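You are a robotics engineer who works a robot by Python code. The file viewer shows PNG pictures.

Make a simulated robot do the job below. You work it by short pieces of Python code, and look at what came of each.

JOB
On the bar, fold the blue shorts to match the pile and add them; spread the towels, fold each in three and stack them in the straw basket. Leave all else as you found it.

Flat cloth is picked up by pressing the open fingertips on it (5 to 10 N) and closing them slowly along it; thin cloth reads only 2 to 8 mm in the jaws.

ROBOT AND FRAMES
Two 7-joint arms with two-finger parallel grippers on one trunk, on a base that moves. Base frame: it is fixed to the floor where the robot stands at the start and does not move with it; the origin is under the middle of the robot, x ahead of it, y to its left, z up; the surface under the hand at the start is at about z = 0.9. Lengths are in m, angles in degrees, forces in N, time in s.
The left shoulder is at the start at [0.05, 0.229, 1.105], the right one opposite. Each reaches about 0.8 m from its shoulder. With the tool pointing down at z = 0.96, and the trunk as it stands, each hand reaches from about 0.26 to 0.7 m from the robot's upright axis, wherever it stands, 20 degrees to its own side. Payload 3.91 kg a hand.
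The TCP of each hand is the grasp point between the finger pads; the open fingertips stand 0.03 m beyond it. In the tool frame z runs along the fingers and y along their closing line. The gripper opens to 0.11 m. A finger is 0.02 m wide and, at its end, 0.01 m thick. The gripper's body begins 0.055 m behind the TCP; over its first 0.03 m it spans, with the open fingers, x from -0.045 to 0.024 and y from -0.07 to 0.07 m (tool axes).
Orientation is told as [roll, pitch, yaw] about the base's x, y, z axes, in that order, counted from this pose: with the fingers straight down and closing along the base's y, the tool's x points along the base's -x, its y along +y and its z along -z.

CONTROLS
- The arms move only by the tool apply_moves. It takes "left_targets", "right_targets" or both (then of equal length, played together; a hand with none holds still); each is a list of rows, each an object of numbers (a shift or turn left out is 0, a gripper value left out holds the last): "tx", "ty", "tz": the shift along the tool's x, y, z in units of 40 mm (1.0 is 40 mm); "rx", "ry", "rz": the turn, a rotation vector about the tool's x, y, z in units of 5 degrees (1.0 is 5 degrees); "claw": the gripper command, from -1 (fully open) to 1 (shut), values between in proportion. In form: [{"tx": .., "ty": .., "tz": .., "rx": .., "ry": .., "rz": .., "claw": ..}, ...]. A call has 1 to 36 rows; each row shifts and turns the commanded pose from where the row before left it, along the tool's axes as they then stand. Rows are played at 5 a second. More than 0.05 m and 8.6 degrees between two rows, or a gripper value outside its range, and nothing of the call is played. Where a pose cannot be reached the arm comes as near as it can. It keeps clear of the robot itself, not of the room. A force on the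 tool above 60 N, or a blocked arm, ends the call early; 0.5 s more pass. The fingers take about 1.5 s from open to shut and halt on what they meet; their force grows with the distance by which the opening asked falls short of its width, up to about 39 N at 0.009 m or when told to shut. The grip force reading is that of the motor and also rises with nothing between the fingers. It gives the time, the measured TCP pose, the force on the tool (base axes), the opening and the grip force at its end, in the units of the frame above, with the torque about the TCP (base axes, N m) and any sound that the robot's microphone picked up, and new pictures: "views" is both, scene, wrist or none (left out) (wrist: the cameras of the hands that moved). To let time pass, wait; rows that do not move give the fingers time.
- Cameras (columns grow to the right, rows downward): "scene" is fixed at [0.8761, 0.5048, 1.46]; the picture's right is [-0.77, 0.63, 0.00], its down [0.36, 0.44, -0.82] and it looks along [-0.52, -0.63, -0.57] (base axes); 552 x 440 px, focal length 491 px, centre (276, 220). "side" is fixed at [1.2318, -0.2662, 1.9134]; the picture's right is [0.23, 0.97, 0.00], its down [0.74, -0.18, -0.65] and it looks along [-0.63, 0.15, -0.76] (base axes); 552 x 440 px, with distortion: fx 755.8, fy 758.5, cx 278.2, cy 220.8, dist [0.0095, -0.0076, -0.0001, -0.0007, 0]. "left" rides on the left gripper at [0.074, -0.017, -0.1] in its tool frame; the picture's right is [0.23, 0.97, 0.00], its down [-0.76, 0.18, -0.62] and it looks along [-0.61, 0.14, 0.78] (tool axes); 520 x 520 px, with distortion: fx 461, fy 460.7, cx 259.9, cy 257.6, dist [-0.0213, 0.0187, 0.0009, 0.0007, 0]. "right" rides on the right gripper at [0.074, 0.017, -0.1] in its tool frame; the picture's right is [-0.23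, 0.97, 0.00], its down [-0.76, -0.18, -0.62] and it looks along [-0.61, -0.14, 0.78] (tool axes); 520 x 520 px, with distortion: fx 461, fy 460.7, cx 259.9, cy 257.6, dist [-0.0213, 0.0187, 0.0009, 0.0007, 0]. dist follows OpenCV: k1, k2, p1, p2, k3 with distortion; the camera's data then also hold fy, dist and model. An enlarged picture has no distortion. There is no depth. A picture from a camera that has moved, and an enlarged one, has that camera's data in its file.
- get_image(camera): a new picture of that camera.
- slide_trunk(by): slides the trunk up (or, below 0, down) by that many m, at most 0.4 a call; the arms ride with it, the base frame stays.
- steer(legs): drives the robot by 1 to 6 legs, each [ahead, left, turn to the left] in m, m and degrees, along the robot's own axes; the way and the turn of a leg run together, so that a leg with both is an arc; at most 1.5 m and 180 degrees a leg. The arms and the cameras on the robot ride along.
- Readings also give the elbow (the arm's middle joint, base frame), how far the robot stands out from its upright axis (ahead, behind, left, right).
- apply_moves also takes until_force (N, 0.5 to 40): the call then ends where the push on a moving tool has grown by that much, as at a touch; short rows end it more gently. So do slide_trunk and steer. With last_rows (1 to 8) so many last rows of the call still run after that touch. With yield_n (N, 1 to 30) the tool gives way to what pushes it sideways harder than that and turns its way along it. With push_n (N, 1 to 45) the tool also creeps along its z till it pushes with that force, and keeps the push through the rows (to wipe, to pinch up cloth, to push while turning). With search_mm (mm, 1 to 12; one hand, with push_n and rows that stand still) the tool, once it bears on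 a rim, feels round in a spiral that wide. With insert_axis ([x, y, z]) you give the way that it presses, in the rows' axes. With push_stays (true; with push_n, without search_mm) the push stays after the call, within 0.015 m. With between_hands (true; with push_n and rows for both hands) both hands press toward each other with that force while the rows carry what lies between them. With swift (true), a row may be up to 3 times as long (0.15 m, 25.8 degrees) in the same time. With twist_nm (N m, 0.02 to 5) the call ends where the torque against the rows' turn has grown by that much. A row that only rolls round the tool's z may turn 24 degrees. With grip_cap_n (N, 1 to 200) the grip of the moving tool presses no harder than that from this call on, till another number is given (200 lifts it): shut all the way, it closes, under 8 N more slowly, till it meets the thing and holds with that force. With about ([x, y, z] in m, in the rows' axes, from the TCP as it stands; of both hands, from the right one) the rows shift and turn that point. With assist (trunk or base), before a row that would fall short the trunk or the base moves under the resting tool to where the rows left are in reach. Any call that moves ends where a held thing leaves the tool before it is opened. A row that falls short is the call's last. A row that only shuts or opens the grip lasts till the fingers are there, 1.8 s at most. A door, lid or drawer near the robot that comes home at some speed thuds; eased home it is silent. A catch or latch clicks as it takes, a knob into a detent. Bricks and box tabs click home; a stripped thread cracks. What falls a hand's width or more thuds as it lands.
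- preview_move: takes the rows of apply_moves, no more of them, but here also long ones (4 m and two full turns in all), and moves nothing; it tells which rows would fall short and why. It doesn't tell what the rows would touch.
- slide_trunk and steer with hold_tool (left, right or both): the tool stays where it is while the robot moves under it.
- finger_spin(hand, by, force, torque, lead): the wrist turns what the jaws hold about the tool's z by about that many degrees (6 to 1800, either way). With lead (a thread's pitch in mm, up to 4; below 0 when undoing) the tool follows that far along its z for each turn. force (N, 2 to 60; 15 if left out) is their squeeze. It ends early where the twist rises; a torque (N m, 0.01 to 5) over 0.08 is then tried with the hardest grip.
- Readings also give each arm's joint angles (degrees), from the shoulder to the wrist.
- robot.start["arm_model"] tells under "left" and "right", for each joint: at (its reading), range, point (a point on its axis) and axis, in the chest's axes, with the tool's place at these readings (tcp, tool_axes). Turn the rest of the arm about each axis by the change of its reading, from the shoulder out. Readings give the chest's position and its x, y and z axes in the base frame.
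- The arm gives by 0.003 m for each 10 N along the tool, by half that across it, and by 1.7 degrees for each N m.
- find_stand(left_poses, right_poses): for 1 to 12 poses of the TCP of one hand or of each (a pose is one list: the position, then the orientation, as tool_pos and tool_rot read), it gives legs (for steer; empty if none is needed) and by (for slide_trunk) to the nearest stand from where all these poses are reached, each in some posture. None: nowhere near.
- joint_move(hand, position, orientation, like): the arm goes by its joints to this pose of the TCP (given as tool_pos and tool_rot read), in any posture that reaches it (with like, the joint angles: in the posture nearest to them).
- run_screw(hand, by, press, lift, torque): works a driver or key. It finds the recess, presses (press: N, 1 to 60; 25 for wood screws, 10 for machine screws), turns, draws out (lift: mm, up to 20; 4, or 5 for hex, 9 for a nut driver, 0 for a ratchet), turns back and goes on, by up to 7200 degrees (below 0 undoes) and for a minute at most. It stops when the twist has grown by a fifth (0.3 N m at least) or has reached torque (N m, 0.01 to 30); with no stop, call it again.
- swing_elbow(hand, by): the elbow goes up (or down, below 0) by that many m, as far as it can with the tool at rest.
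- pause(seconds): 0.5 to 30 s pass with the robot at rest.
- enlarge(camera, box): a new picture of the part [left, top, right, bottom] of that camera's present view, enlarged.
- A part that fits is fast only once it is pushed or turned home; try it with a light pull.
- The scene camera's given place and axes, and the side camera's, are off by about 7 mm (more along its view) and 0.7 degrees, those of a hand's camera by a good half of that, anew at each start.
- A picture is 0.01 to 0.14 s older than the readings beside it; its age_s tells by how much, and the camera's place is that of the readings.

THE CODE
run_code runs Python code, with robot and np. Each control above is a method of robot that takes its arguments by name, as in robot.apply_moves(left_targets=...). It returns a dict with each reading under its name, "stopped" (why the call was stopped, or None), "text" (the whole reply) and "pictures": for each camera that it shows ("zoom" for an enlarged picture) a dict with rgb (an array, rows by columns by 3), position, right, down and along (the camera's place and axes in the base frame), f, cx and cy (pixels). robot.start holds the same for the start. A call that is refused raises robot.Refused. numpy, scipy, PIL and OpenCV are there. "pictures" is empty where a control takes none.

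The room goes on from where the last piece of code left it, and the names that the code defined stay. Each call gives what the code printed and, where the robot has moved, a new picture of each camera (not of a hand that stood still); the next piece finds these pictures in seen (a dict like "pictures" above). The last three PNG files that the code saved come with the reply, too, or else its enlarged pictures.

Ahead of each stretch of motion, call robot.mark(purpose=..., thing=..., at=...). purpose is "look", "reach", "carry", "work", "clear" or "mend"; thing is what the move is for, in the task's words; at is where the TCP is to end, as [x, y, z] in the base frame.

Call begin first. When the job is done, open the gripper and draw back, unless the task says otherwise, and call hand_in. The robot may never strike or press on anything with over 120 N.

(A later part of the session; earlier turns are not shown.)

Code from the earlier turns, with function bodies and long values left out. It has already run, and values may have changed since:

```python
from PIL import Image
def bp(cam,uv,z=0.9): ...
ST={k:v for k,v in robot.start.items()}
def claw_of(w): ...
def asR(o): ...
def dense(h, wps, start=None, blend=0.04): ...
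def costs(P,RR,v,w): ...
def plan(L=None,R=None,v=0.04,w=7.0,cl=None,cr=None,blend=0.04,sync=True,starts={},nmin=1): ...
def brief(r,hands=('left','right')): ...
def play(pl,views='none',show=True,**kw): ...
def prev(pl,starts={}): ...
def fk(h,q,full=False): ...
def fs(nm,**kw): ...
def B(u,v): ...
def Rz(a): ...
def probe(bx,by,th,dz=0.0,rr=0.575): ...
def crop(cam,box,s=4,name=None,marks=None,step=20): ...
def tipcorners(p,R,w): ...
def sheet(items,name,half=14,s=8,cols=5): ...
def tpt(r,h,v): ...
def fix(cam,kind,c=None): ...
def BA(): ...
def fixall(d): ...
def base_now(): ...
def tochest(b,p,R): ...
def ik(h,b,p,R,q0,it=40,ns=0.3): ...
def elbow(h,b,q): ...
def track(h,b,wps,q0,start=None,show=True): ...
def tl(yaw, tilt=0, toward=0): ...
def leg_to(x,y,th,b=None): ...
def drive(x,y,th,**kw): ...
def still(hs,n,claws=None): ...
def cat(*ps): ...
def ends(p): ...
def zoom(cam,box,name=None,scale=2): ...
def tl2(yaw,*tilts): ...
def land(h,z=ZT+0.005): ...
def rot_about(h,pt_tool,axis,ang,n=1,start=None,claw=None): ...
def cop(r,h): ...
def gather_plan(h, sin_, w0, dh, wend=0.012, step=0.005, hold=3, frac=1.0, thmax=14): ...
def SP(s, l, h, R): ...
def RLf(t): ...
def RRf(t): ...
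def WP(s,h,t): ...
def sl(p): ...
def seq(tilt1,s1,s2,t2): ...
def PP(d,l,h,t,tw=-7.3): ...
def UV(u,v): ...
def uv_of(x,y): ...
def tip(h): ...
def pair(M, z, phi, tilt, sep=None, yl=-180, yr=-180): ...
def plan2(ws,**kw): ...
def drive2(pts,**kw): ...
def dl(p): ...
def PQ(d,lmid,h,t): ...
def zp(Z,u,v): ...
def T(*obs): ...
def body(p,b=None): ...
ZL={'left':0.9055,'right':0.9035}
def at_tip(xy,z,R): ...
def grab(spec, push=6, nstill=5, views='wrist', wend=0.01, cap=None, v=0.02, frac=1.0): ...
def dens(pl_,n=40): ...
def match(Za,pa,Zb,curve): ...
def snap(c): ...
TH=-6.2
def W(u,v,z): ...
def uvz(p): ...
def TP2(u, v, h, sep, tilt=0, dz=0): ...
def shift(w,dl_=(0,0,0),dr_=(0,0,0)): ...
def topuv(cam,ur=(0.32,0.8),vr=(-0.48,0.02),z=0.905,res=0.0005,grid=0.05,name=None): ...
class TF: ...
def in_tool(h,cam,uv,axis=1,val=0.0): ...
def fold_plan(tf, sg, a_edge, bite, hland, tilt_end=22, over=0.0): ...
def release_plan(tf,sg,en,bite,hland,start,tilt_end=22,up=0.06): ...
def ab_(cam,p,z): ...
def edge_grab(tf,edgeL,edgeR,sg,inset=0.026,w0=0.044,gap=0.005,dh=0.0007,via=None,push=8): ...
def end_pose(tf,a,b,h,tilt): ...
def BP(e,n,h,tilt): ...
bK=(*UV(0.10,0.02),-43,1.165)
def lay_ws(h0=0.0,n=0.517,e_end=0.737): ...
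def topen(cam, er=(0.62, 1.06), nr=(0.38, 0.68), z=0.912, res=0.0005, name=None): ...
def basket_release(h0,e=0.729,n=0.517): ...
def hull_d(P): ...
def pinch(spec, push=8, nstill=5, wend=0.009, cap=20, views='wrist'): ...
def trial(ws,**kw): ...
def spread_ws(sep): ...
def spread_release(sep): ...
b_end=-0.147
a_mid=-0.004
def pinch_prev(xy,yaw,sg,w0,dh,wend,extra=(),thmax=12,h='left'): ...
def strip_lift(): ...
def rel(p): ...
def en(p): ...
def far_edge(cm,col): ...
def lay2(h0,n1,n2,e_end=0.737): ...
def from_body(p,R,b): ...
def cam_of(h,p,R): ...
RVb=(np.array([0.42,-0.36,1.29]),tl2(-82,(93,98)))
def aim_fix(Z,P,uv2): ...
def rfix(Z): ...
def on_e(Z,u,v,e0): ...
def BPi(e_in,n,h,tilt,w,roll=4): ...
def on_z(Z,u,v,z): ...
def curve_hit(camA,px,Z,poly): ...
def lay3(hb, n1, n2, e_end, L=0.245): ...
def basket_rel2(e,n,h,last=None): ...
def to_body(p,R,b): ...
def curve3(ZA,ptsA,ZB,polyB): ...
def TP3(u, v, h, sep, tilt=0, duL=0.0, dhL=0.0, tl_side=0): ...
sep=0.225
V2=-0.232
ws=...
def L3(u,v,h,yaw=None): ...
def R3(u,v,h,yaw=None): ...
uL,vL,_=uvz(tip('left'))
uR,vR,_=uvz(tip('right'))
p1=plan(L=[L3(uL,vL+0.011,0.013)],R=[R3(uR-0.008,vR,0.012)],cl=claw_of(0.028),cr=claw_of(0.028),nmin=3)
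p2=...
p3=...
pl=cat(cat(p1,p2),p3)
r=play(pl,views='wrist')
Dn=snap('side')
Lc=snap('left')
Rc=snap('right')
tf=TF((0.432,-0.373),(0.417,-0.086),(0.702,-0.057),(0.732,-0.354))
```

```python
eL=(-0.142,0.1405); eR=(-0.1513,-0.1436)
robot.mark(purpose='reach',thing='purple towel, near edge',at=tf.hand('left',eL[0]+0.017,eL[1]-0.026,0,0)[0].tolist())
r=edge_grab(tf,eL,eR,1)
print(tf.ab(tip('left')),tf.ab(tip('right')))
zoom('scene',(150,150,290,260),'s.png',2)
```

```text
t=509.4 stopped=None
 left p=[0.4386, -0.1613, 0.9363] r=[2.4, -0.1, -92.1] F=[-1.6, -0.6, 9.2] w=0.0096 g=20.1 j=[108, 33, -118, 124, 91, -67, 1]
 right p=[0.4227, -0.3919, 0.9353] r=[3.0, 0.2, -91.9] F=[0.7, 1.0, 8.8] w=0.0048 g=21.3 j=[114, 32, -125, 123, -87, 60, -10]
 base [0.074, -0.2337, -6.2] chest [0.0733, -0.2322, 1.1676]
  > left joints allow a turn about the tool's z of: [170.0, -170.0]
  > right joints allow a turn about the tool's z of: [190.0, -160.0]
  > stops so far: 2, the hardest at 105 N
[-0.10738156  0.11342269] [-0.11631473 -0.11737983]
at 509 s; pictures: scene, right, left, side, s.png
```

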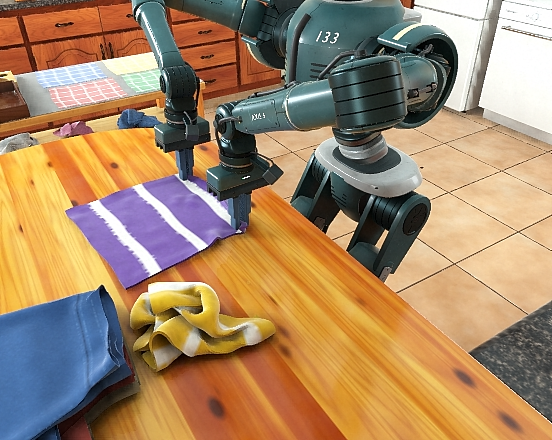

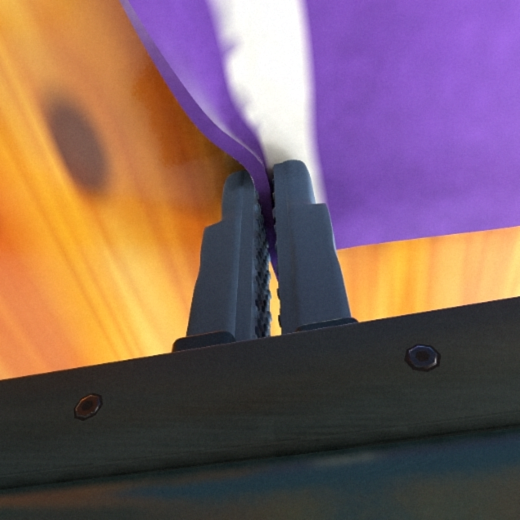

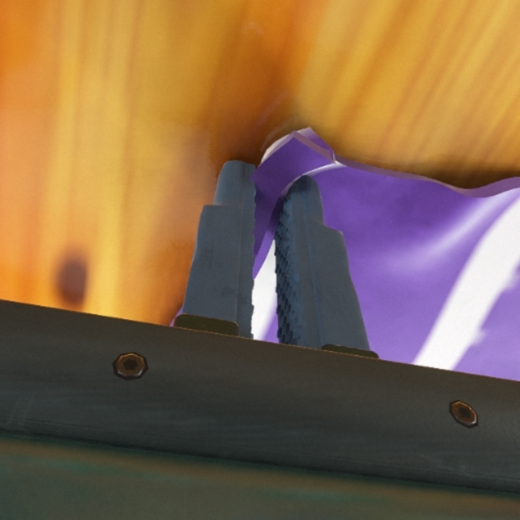

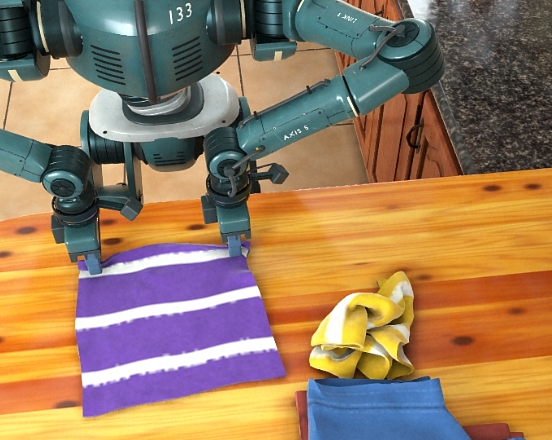

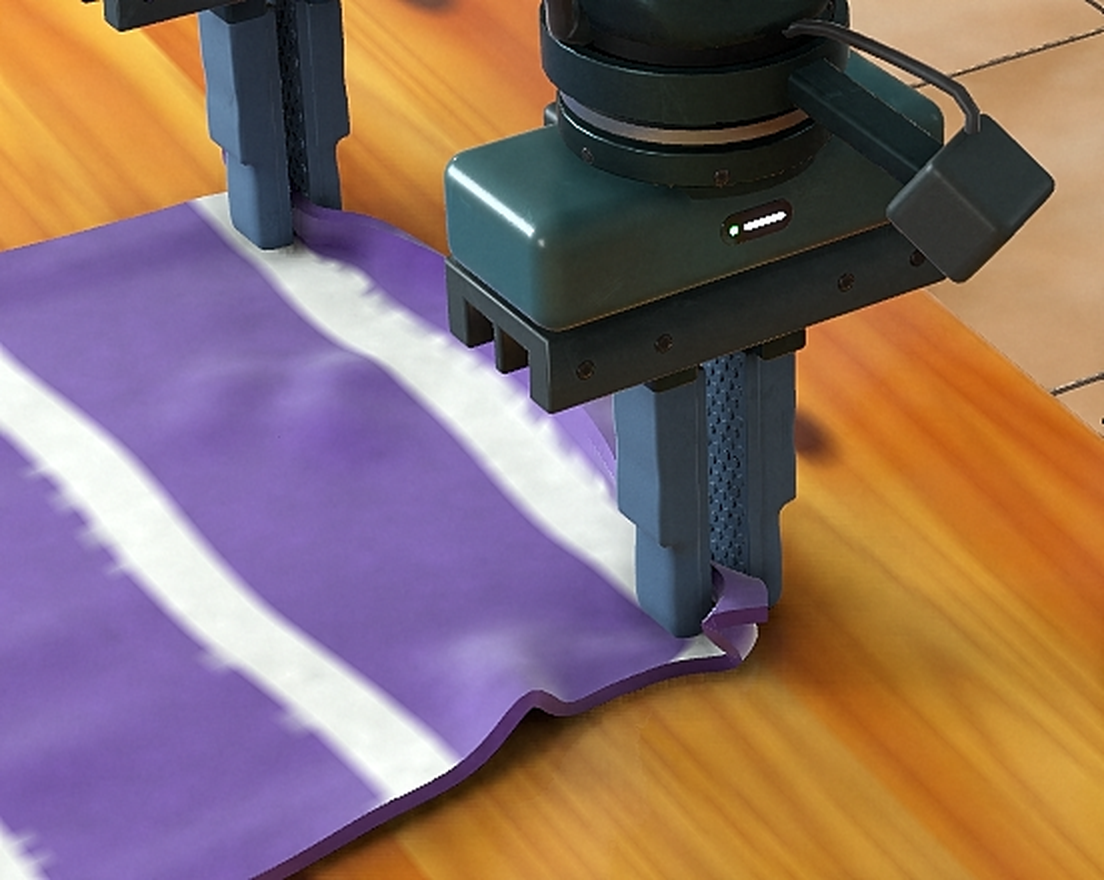

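```python
bite={'left':0.035,'right':0.033}
pf,enn=fold_plan(tf,1,0.04,bite,0.014); pr_=release_plan(tf,1,enn,bite,0.014,ends(pf))
p3=plan(L=[tf.hand('left',0.125,0.122,0.085,0)],R=[tf.hand('right',0.128,-0.122,0.085,0)],v=0.03,cl=claw_of(0.044),cr=claw_of(0.044),starts=ends(pr_),nmin=3)
r=prev(cat(cat(pf,pr_),p3)); assert 'short' not in r['text']
robot.mark(purpose='work',thing='purple towel, first fold',at=pf['left'][-1][0].tolist())
r=play(pf,views='none'); assert not r['stopped'] and min(ST['left_grip_width'],ST['right_grip_width'])>0.002
robot.mark(purpose='clear',thing='purple towel',at=p3['left'][-1][0].tolist())
r=play(cat(pr_,p3),views='wrist')
Dn=snap('side'); topuv(Dn,name='t.png'); zoom('scene',(100,170,260,298),'s.png',2)
```

```text
24 rows: every row is in reach
t=512.0 stopped=None
 left p=[0.5643, -0.1636, 0.9443] r=[-22.0, -0.2, -91.4] F=[0.6, -0.5, 0.8] w=0.0067 g=24.6 j=[97, 22, -111, 73, 119, -88, -40]
 right p=[0.5583, -0.396, 0.9404] r=[-22.4, -0.3, -91.5] F=[0.2, 0.4, 2.1] w=0.0042 g=19.5 j=[98, 15, -117, 64, -57, 90, -53]
 base [0.074, -0.2337, -6.2] chest [0.0741, -0.2324, 1.1681]
  > left joints allow a turn about the tool's z of: [130.0, -220.0]
  > right joints allow a turn about the tool's z of: [230.0, -120.0]
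  > stops so far: 2, the hardest at 105 N
t=515.0 stopped=None
 left p=[0.6728, -0.1599, 1.0193] r=[-0.2, 0.2, -91.6] F=[0.0, -0.6, 0.0] w=0.0438 g=0.1 j=[104, 18, -109, 60, 109, -84, -47]
 right p=[0.6691, -0.4033, 1.0185] r=[-0.4, -0.1, -91.5] F=[0.4, 0.2, -0.1] w=0.0442 g=0.2 j=[104, 8, -114, 47, -65, 84, -61]
 base [0.074, -0.2337, -6.2] chest [0.0743, -0.2324, 1.1681]
  > left joints allow a turn about the tool's z of: [120.0, -230.0]
  > right joints allow a turn about the tool's z of: [240.0, -110.0]
  > stops so far: 2, the hardest at 105 N
at 515 s; pictures: scene, right, left, side, t.png, s.png
```

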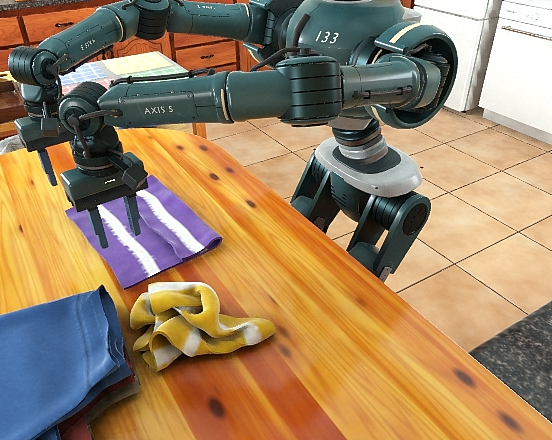

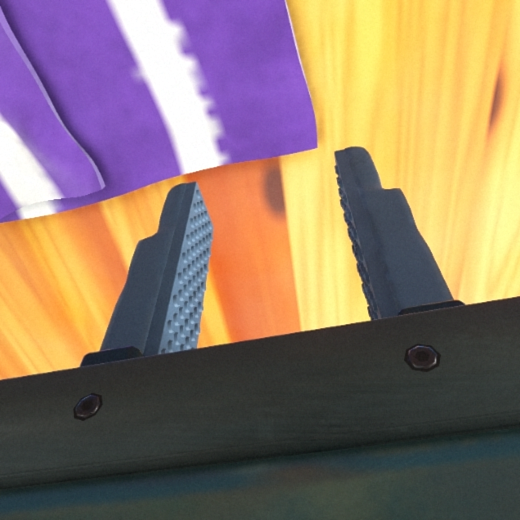

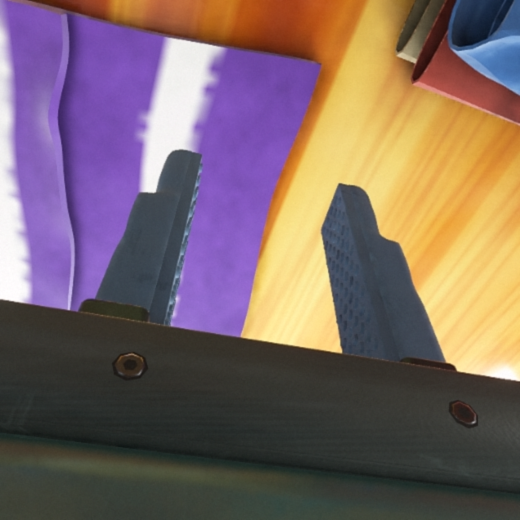

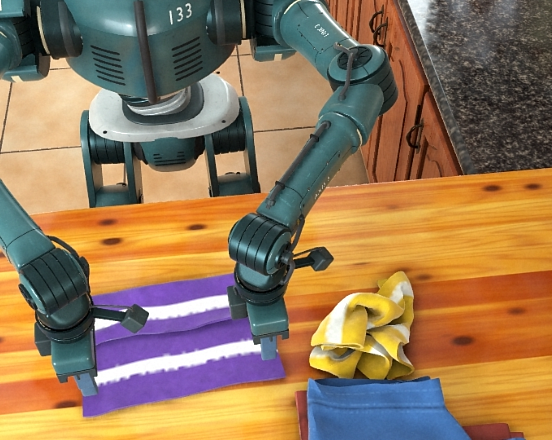

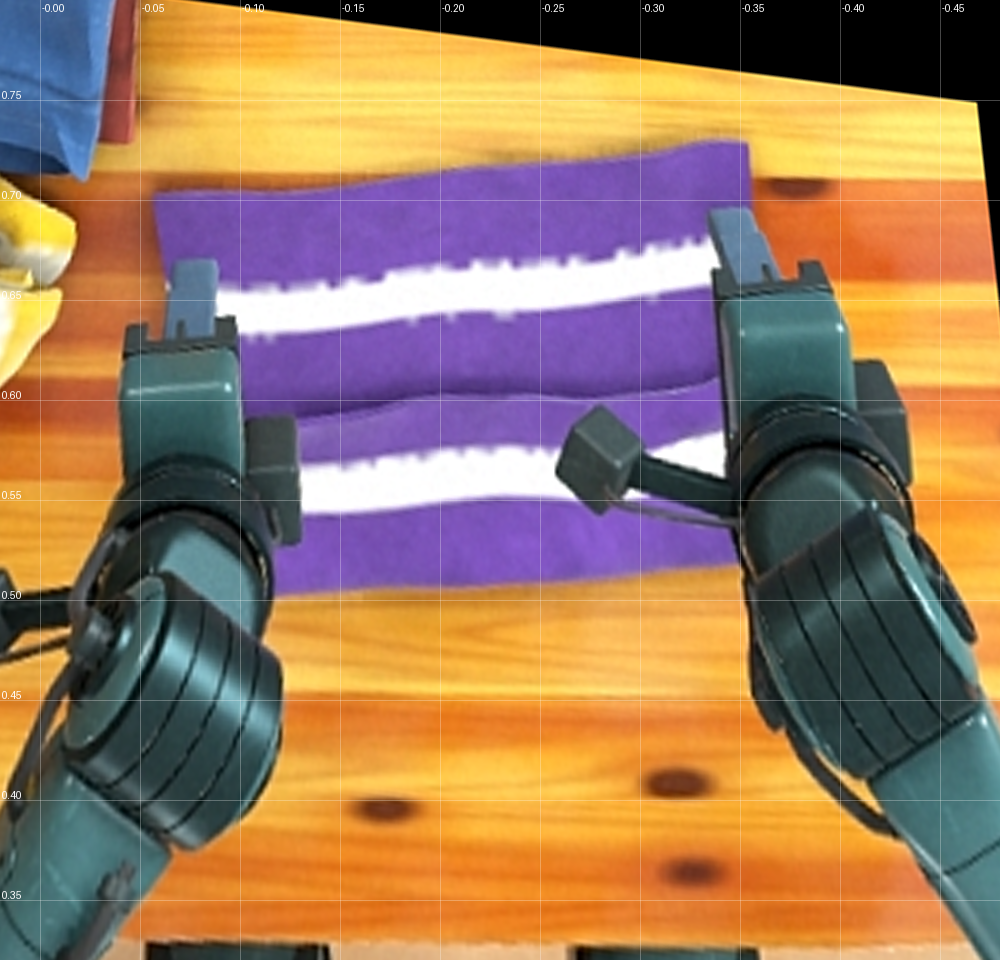

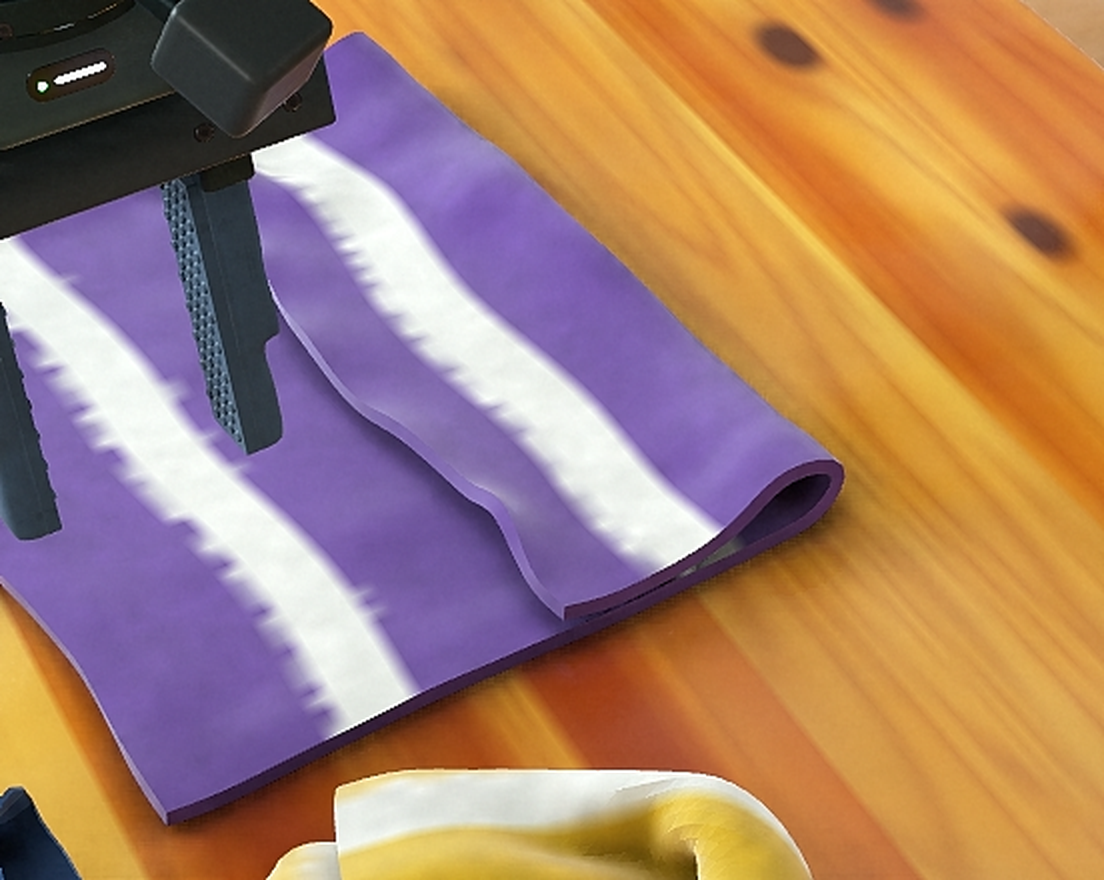

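```python
Lc=snap('left'); Rc=snap('right')
for nm,cm,px,z in (('FL',Lc,(321,64),.906),('FLe',Lc,(300,120),.906),('FR',Rc,(317,148),.906),('FRe',Rc,(309,88),.906),('hemL',Lc,(65,14),.912),('hemL2',Lc,(55,100),.915),('hemR',Rc,(104,188),.912),('hemR2',Rc,(50,110),.912),('foldR',Dn,(95,296),.914),('foldM',Dn,(170,282.5),.914),('foldL',Dn,(228,274),.914),('pile red',Lc,(412,83),.925),('pile red2',Lc,(515,122),.925),('pile khaki',Lc,(397,55),.912)):
    print(nm,ab_(cm,px,z))
```

```text
FL [0.1458 0.1448]
FLe [0.1439 0.1176]
FR [ 0.1464 -0.1492]
FRe [ 0.1474 -0.1187]
hemL [0.036  0.1411]
hemL2 [0.0318 0.1046]
hemR [ 0.0348 -0.1438]
hemR2 [ 0.0279 -0.0995]
foldR [-0.0542 -0.1193]
foldM [-0.0556  0.0013]
foldL [-0.0529  0.0963]
pile red [0.1818 0.1508]
pile red2 [0.2336 0.1457]
pile khaki [0.1755 0.1574]
at 515 s; pictures: none, as the robot has not moved
```

```python
eL=(0.144,0.144); eR=(0.147,-0.149)
robot.mark(purpose='reach',thing='purple towel, far edge',at=tf.hand('left',eL[0]-0.017,eL[1]-0.026,0,0)[0].tolist())
r=edge_grab(tf,eL,eR,-1)
print(tf.ab(tip('left')),tf.ab(tip('right')))
```

```text
t=520.7 stopped=None
 left p=[0.6589, -0.163, 0.9381] r=[-2.0, -0.4, -91.9] F=[2.2, -0.5, 8.1] w=0.0054 g=19.8 j=[97, 19, -111, 63, 106, -77, -45]
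 right p=[0.6543, -0.4033, 0.9369] r=[-1.9, -0.1, -91.5] F=[1.0, 0.1, 7.5] w=0.0054 g=21.1 j=[97, 10, -116, 51, -68, 77, -58]
 base [0.074, -0.2337, -6.2] chest [0.073, -0.2324, 1.1669]
  > left joints allow a turn about the tool's z of: [120.0, -220.0]
  > right joints allow a turn about the tool's z of: [240.0, -110.0]
  > stops so far: 2, the hardest at 105 N
[0.11057223 0.11792949] [ 0.11295258 -0.12225347]
at 521 s; pictures: scene, right, left, side
```

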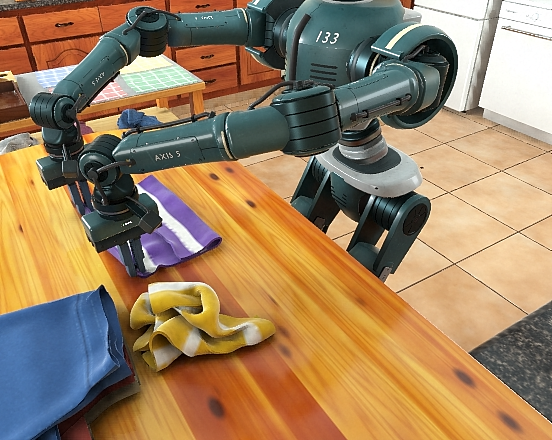

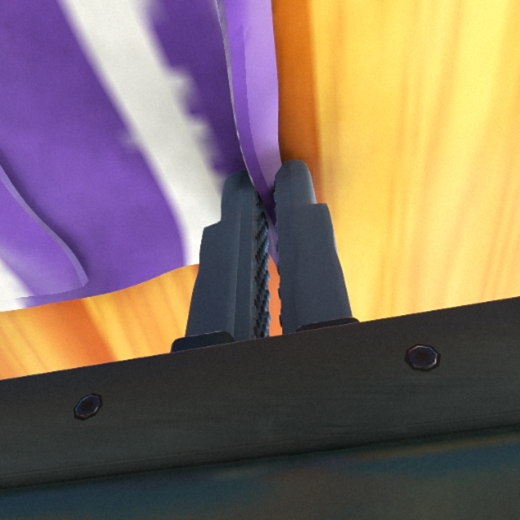

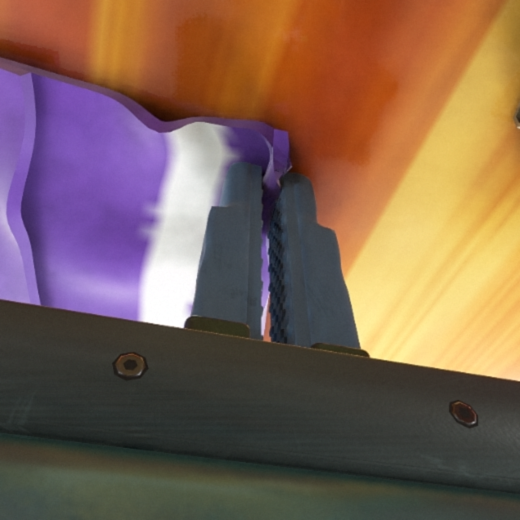

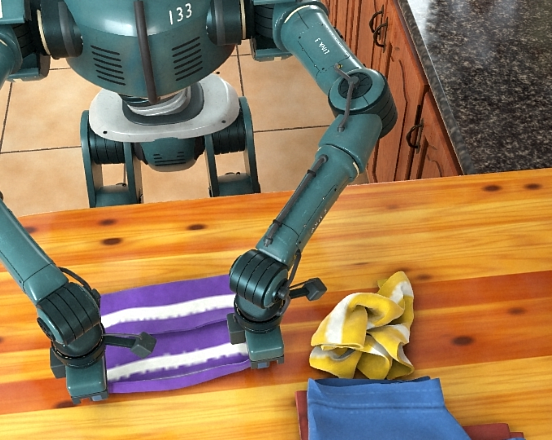

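```python
bite={'left':0.033,'right':0.033}
pf,enn=fold_plan(tf,-1,-0.051,bite,0.019); pr_=release_plan(tf,-1,enn,bite,0.020,ends(pf),up=0.08)
r=prev(cat(pf,pr_)); assert 'short' not in r['text']
robot.mark(purpose='work',thing='purple towel, second fold',at=pf['left'][-1][0].tolist())
r=play(pf,views='none')
assert not r['stopped']
robot.mark(purpose='clear',thing='purple towel',at=pr_['left'][-1][0].tolist())
r=play(pr_,views='wrist')
Dn=snap('side'); topuv(Dn,name='t.png'); zoom('scene',(90,160,250,288),'s.png',2)
```

```text
21 rows: every row is in reach
t=523.5 stopped=None
 left p=[0.5177, -0.1592, 0.9487] r=[21.6, 0.2, -91.5] F=[0.0, -0.6, 0.4] w=0.0045 g=16.8 j=[109, 33, -120, 121, 71, -67, 7]
 right p=[0.5106, -0.3989, 0.9465] r=[21.6, 0.1, -92.0] F=[0.5, 0.8, -0.6] w=0.0048 g=18.4 j=[114, 31, -126, 118, -106, 57, -4]
 base [0.074, -0.2337, -6.2] chest [0.0742, -0.2323, 1.1673]
  > left joints allow a turn about the tool's z of: [180.0, -170.0]
  > right joints allow a turn about the tool's z of: [180.0, -170.0]
  > stops so far: 2, the hardest at 105 N
t=525.8 stopped=None
 left p=[0.4735, -0.1582, 1.0151] r=[0.2, 0.1, -91.8] F=[0.2, -0.4, 0.3] w=0.0218 g=0.0 j=[114, 36, -110, 116, 105, -77, -11]
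 right p=[0.4679, -0.3985, 1.0131] r=[0.3, 0.0, -91.3] F=[0.3, 0.3, -0.2] w=0.0218 g=0.0 j=[120, 33, -118, 112, -71, 72, -26]
 base [0.074, -0.2337, -6.2] chest [0.0743, -0.2324, 1.167]
  > left joints allow a turn about the tool's z of: [160.0, -200.0]
  > right joints allow a turn about the tool's z of: [210.0, -150.0]
  > stops so far: 2, the hardest at 105 N
at 526 s; pictures: scene, right, left, side, t.png, s.png
```

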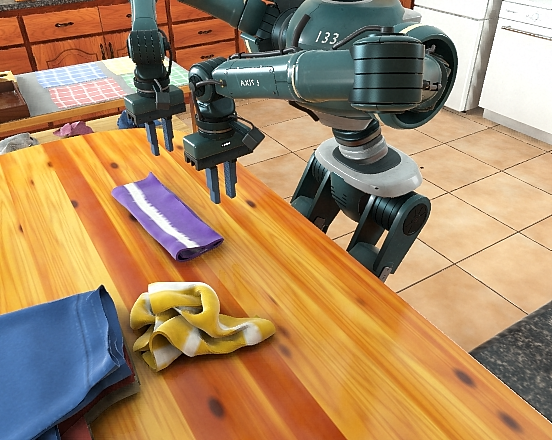

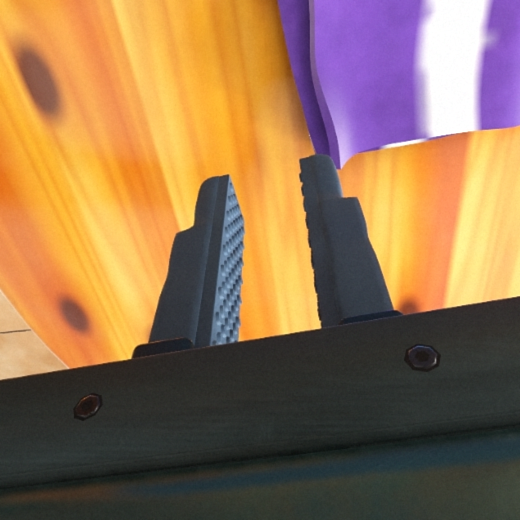

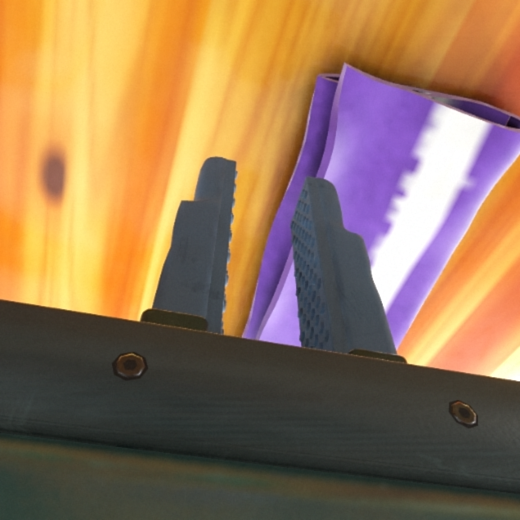

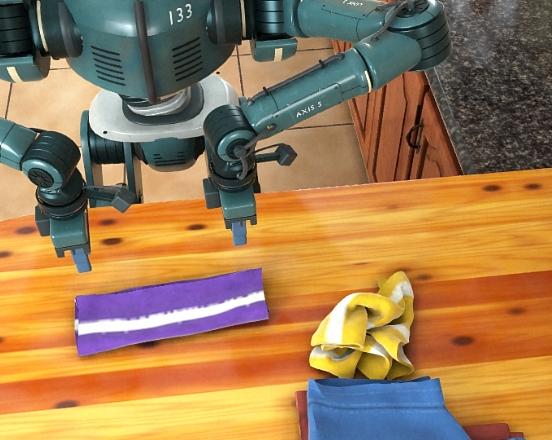

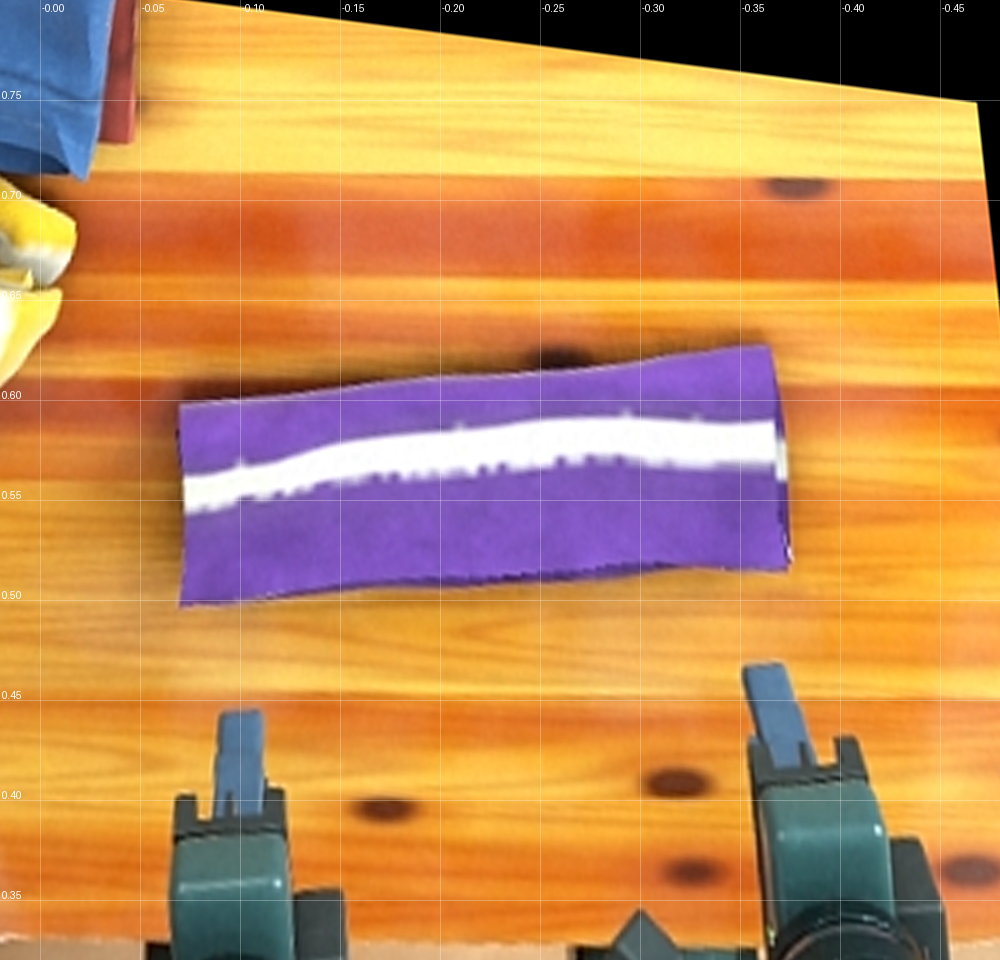

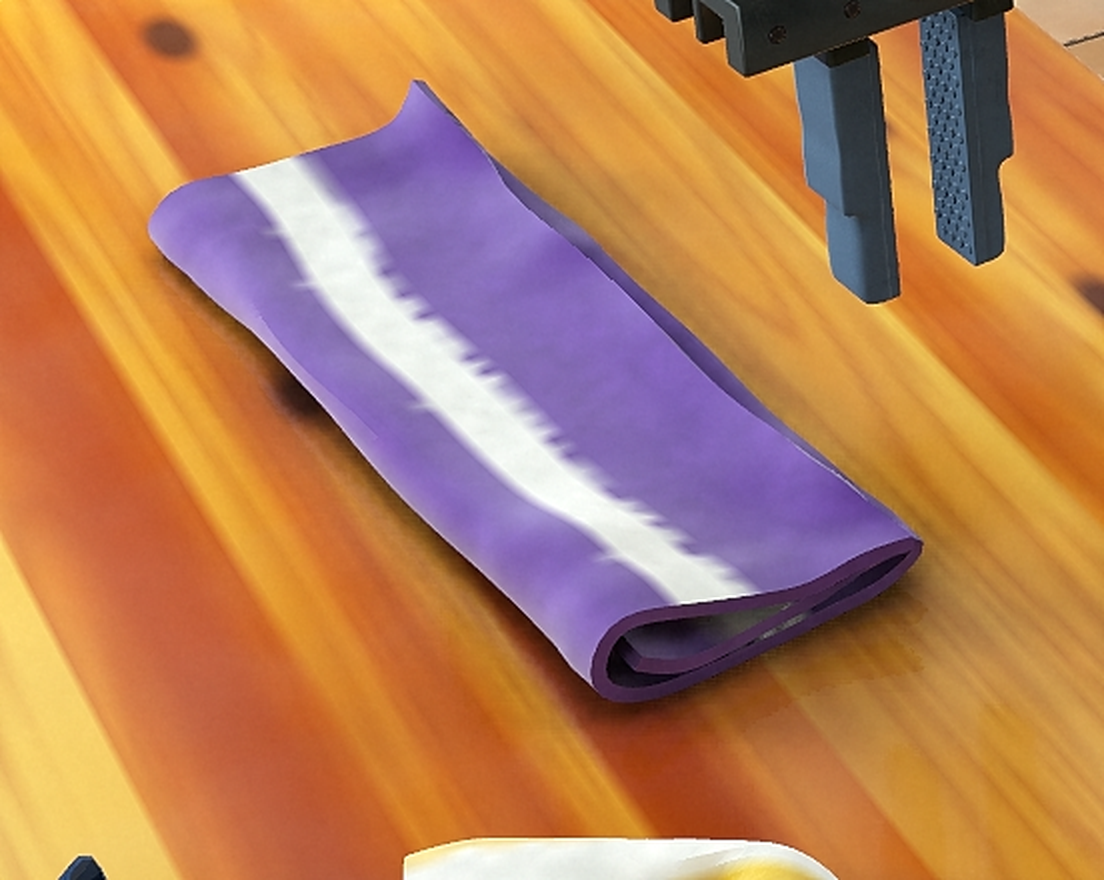

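```python
import inspect
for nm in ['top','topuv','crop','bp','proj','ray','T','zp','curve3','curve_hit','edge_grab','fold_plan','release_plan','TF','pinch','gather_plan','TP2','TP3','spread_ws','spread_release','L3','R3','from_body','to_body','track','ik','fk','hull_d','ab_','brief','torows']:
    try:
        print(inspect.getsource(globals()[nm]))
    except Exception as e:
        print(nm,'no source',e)
S=snap('side'); C=snap('scene'); Lc=snap('left')
Image.fromarray(S['rgb']).resize((1104,880),Image.LANCZOS).save('side.png')
Image.fromarray(C['rgb']).resize((1104,880),Image.LANCZOS).save('scene.png')
Image.fromarray(Lc['rgb']).resize((1040,1040),Image.LANCZOS).save('left.png')
```

```text
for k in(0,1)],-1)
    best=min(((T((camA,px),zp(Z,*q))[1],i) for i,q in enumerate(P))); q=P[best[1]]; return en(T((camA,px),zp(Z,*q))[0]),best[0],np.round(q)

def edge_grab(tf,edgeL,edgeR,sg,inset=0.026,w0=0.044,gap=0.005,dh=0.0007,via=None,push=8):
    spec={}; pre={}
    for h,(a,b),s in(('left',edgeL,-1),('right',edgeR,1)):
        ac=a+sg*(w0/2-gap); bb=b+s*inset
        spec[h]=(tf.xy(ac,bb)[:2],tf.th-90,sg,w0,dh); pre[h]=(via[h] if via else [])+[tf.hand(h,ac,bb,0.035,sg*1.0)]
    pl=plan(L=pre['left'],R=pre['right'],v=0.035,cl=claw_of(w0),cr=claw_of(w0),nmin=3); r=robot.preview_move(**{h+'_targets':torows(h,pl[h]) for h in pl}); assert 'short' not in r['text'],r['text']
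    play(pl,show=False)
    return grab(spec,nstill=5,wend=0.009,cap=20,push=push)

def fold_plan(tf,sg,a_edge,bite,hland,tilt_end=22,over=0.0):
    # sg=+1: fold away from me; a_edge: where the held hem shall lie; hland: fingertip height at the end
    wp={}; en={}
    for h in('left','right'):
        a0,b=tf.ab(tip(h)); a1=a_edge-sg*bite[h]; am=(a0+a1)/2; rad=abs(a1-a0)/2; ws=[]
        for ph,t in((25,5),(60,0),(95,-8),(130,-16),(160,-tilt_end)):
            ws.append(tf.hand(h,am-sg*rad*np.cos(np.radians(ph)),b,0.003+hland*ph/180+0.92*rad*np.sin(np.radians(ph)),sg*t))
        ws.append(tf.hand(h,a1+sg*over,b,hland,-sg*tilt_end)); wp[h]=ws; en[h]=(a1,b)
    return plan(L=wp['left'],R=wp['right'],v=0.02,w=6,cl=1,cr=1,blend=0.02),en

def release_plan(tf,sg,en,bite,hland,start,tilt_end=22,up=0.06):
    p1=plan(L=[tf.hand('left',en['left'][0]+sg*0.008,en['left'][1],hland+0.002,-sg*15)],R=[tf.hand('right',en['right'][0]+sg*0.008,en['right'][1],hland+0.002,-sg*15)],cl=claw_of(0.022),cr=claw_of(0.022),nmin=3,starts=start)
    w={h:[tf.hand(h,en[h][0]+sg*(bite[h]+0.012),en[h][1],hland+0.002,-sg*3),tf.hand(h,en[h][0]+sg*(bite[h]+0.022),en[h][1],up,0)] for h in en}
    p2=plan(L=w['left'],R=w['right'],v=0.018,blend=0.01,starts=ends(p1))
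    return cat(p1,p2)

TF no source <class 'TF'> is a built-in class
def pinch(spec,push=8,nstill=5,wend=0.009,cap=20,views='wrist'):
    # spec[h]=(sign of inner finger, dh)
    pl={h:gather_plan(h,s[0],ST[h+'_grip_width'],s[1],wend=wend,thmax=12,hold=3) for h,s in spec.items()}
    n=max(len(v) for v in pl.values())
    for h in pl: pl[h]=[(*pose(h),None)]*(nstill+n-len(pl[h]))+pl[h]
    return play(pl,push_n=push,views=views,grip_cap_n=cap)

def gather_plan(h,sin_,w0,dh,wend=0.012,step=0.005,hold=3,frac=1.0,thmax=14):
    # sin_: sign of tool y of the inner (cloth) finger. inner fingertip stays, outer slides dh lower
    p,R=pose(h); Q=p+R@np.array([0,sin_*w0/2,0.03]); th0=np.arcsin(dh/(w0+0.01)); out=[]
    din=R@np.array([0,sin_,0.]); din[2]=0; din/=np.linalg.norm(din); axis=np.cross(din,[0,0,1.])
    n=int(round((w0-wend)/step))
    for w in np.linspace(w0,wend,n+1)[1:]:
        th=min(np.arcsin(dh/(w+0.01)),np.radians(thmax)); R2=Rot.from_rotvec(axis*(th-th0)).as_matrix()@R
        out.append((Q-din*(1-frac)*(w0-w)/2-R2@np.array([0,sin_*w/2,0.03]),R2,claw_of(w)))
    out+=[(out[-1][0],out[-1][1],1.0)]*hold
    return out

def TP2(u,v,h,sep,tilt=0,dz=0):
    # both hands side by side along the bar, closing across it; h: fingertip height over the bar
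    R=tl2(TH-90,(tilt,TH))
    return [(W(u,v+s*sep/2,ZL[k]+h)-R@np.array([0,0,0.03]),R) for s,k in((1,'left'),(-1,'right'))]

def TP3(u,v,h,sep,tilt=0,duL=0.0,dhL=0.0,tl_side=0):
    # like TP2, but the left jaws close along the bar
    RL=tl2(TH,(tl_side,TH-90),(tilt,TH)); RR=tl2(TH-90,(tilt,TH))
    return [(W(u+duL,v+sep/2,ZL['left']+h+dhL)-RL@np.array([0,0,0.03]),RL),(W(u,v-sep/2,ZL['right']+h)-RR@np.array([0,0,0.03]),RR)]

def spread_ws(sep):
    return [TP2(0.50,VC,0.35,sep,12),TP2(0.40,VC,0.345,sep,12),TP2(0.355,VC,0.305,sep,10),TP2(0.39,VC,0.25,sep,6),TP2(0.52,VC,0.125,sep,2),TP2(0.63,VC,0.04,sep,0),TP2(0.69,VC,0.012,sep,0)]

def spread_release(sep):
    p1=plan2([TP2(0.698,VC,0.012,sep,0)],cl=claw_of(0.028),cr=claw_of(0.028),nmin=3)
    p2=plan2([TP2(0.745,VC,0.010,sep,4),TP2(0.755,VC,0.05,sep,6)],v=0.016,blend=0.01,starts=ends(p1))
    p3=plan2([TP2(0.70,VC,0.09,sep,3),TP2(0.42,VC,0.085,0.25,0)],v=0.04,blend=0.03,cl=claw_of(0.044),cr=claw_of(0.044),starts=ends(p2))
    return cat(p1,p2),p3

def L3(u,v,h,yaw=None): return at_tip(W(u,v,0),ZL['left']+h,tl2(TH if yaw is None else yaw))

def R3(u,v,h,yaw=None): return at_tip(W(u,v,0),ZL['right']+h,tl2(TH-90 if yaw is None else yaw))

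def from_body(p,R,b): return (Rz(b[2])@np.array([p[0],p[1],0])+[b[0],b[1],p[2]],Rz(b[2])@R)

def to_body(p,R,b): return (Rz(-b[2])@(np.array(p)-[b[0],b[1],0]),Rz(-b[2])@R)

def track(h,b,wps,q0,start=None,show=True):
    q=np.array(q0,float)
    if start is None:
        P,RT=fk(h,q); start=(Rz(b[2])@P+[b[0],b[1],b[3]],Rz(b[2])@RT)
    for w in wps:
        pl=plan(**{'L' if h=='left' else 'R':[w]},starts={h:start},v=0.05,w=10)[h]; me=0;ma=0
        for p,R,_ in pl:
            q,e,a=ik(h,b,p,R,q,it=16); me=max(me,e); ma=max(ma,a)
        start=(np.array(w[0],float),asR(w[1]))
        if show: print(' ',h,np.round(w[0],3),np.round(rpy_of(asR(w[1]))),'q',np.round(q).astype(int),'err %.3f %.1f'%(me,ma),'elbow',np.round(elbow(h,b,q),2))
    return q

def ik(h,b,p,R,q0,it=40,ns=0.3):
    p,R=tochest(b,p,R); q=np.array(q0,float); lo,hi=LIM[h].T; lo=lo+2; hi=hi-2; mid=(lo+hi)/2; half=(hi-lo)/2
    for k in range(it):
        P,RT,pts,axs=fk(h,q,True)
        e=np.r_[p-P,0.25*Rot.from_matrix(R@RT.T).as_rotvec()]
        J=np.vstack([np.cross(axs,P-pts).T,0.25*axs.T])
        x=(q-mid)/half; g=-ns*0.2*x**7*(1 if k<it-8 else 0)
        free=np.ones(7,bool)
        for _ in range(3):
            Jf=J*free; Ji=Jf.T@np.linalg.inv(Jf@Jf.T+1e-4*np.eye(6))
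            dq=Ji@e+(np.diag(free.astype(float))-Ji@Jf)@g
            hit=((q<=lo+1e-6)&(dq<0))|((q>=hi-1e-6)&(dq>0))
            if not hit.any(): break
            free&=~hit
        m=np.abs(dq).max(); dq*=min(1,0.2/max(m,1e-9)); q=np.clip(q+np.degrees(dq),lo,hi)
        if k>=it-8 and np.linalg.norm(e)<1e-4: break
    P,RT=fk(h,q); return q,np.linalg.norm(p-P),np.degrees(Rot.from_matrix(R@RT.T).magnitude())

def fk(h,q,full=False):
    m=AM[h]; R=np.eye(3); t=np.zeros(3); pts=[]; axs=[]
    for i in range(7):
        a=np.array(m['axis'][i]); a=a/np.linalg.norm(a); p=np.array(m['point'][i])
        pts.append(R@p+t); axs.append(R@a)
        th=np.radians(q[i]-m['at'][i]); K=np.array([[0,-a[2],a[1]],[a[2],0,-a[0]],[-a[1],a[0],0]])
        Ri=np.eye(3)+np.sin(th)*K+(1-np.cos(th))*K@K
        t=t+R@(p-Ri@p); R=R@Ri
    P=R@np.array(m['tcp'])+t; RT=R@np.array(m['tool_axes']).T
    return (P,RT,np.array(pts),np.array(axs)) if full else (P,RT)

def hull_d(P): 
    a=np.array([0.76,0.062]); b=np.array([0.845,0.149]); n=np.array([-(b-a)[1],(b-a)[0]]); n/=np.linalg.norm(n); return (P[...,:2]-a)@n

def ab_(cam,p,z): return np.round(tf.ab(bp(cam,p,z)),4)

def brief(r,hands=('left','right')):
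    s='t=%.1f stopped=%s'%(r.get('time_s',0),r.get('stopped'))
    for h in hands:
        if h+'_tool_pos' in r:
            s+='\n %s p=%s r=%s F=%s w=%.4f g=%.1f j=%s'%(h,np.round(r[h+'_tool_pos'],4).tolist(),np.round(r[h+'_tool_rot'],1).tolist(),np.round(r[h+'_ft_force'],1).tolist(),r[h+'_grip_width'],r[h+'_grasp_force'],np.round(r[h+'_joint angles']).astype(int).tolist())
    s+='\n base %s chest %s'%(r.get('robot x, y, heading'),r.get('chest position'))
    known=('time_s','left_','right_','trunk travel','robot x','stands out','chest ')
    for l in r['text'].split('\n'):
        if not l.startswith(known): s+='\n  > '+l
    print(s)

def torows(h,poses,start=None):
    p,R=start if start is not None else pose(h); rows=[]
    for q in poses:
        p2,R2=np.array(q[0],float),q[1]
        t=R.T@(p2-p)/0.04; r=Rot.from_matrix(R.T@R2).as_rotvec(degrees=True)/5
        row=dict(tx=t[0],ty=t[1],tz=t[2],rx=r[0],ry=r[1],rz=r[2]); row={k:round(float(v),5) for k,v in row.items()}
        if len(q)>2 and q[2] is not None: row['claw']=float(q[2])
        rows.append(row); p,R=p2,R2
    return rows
at 526 s; pictures: side.png, scene.png, left.png
```

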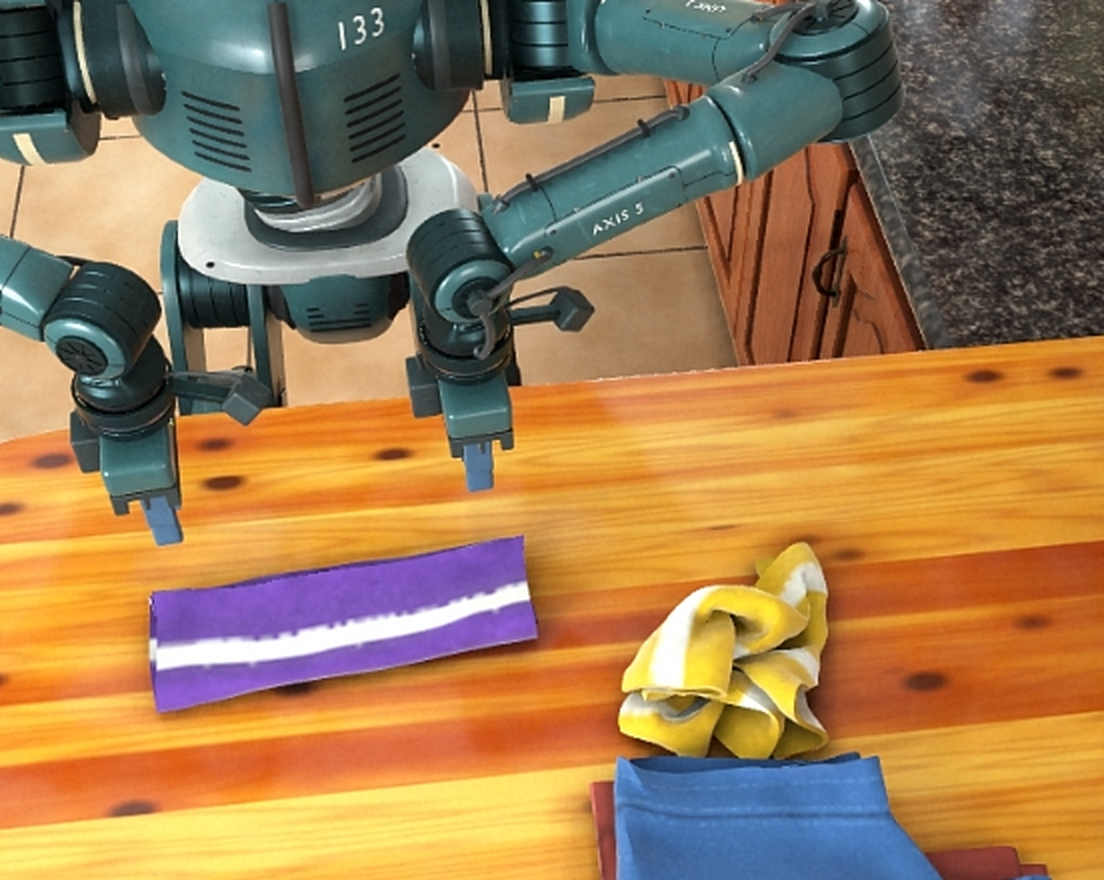

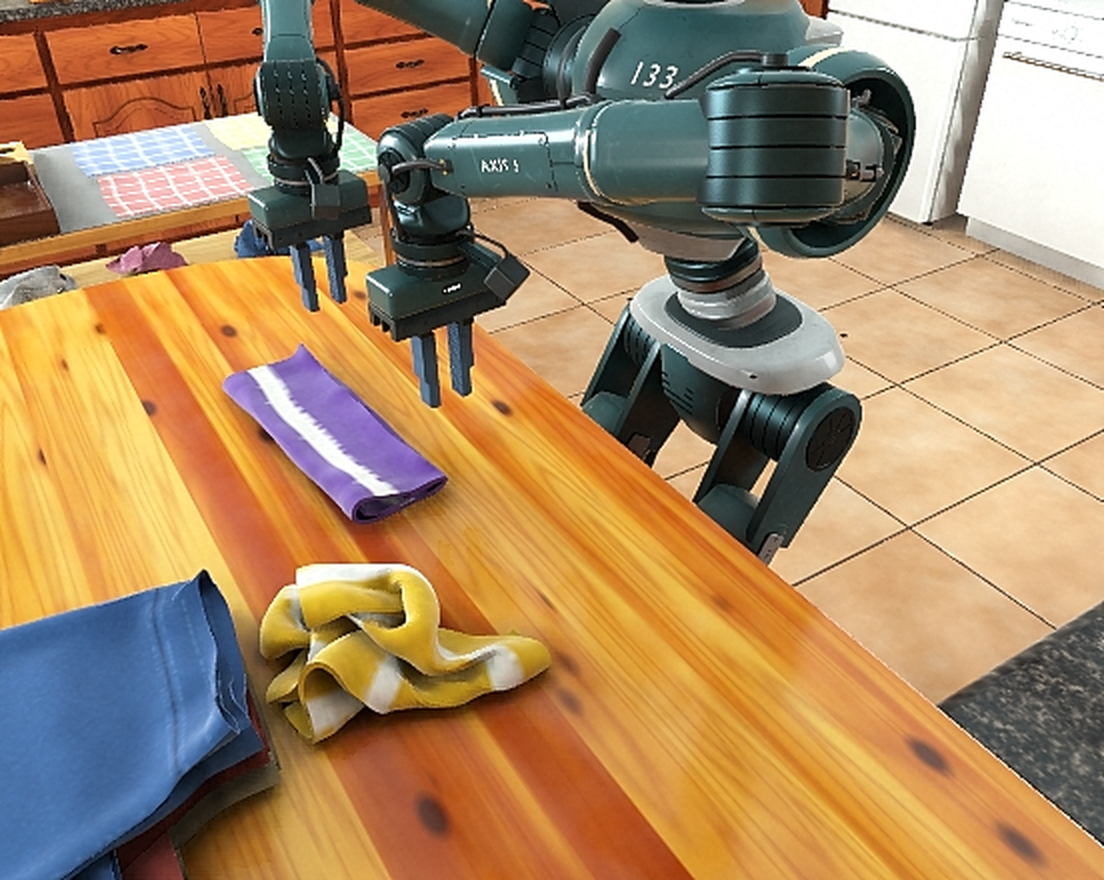

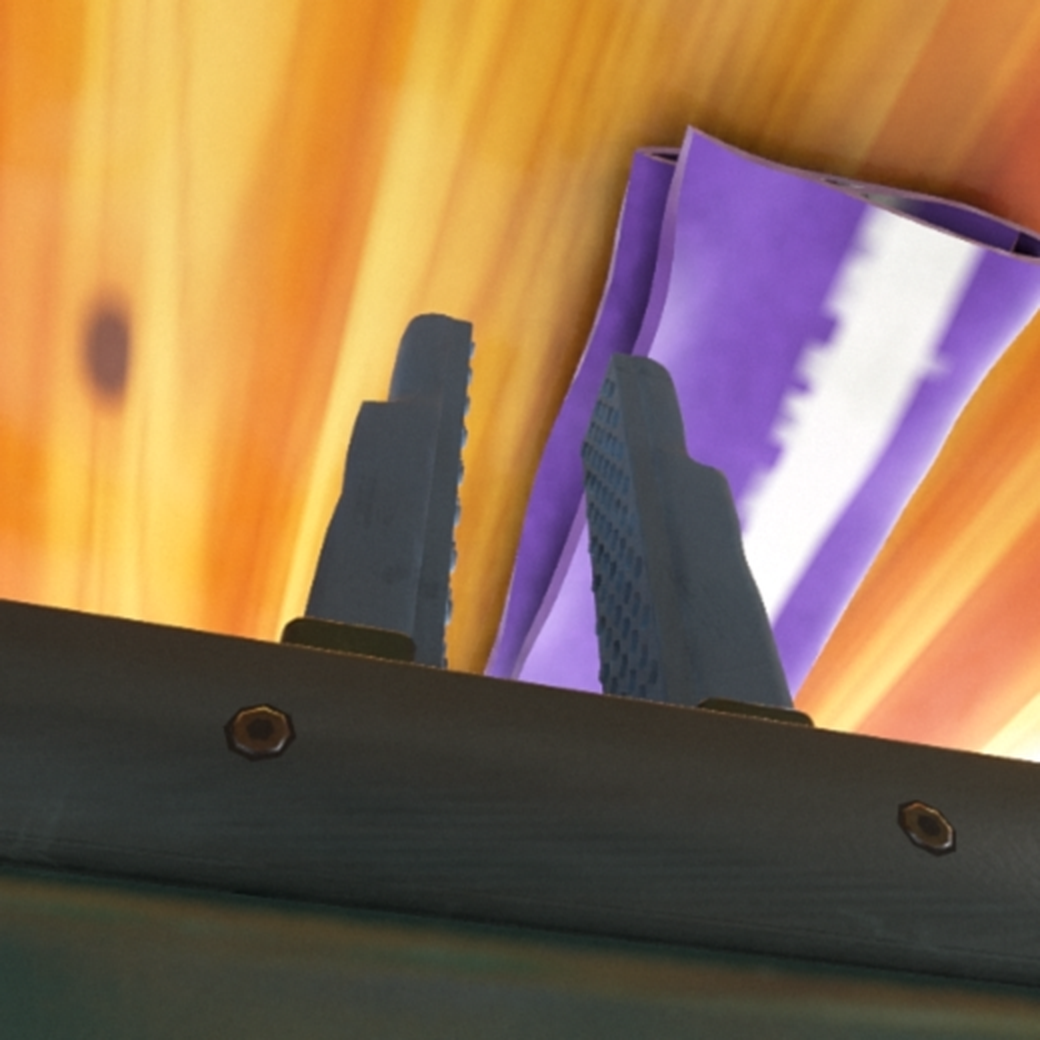

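```python
print(RVb, a_mid if 'a_mid' in globals() else None, b_end if 'b_end' in globals() else None, tf.th, bK, base_now())
```

```text
(array([ 0.42, -0.36,  1.29]), array([[ 7.28375732e-03,  9.90268069e-01, -1.38982369e-01],
       [-5.18266263e-02,  1.39173101e-01,  9.88910941e-01],
       [ 9.98629535e-01, -6.25486177e-18,  5.23359562e-02]])) -0.004 -0.147 -1.6514041314548265 (0.10158, 0.009083999999999998, -43, 1.165) (0.074, -0.2337, -6.2, 1.167)
at 526 s; pictures: none, as the robot has not moved
```

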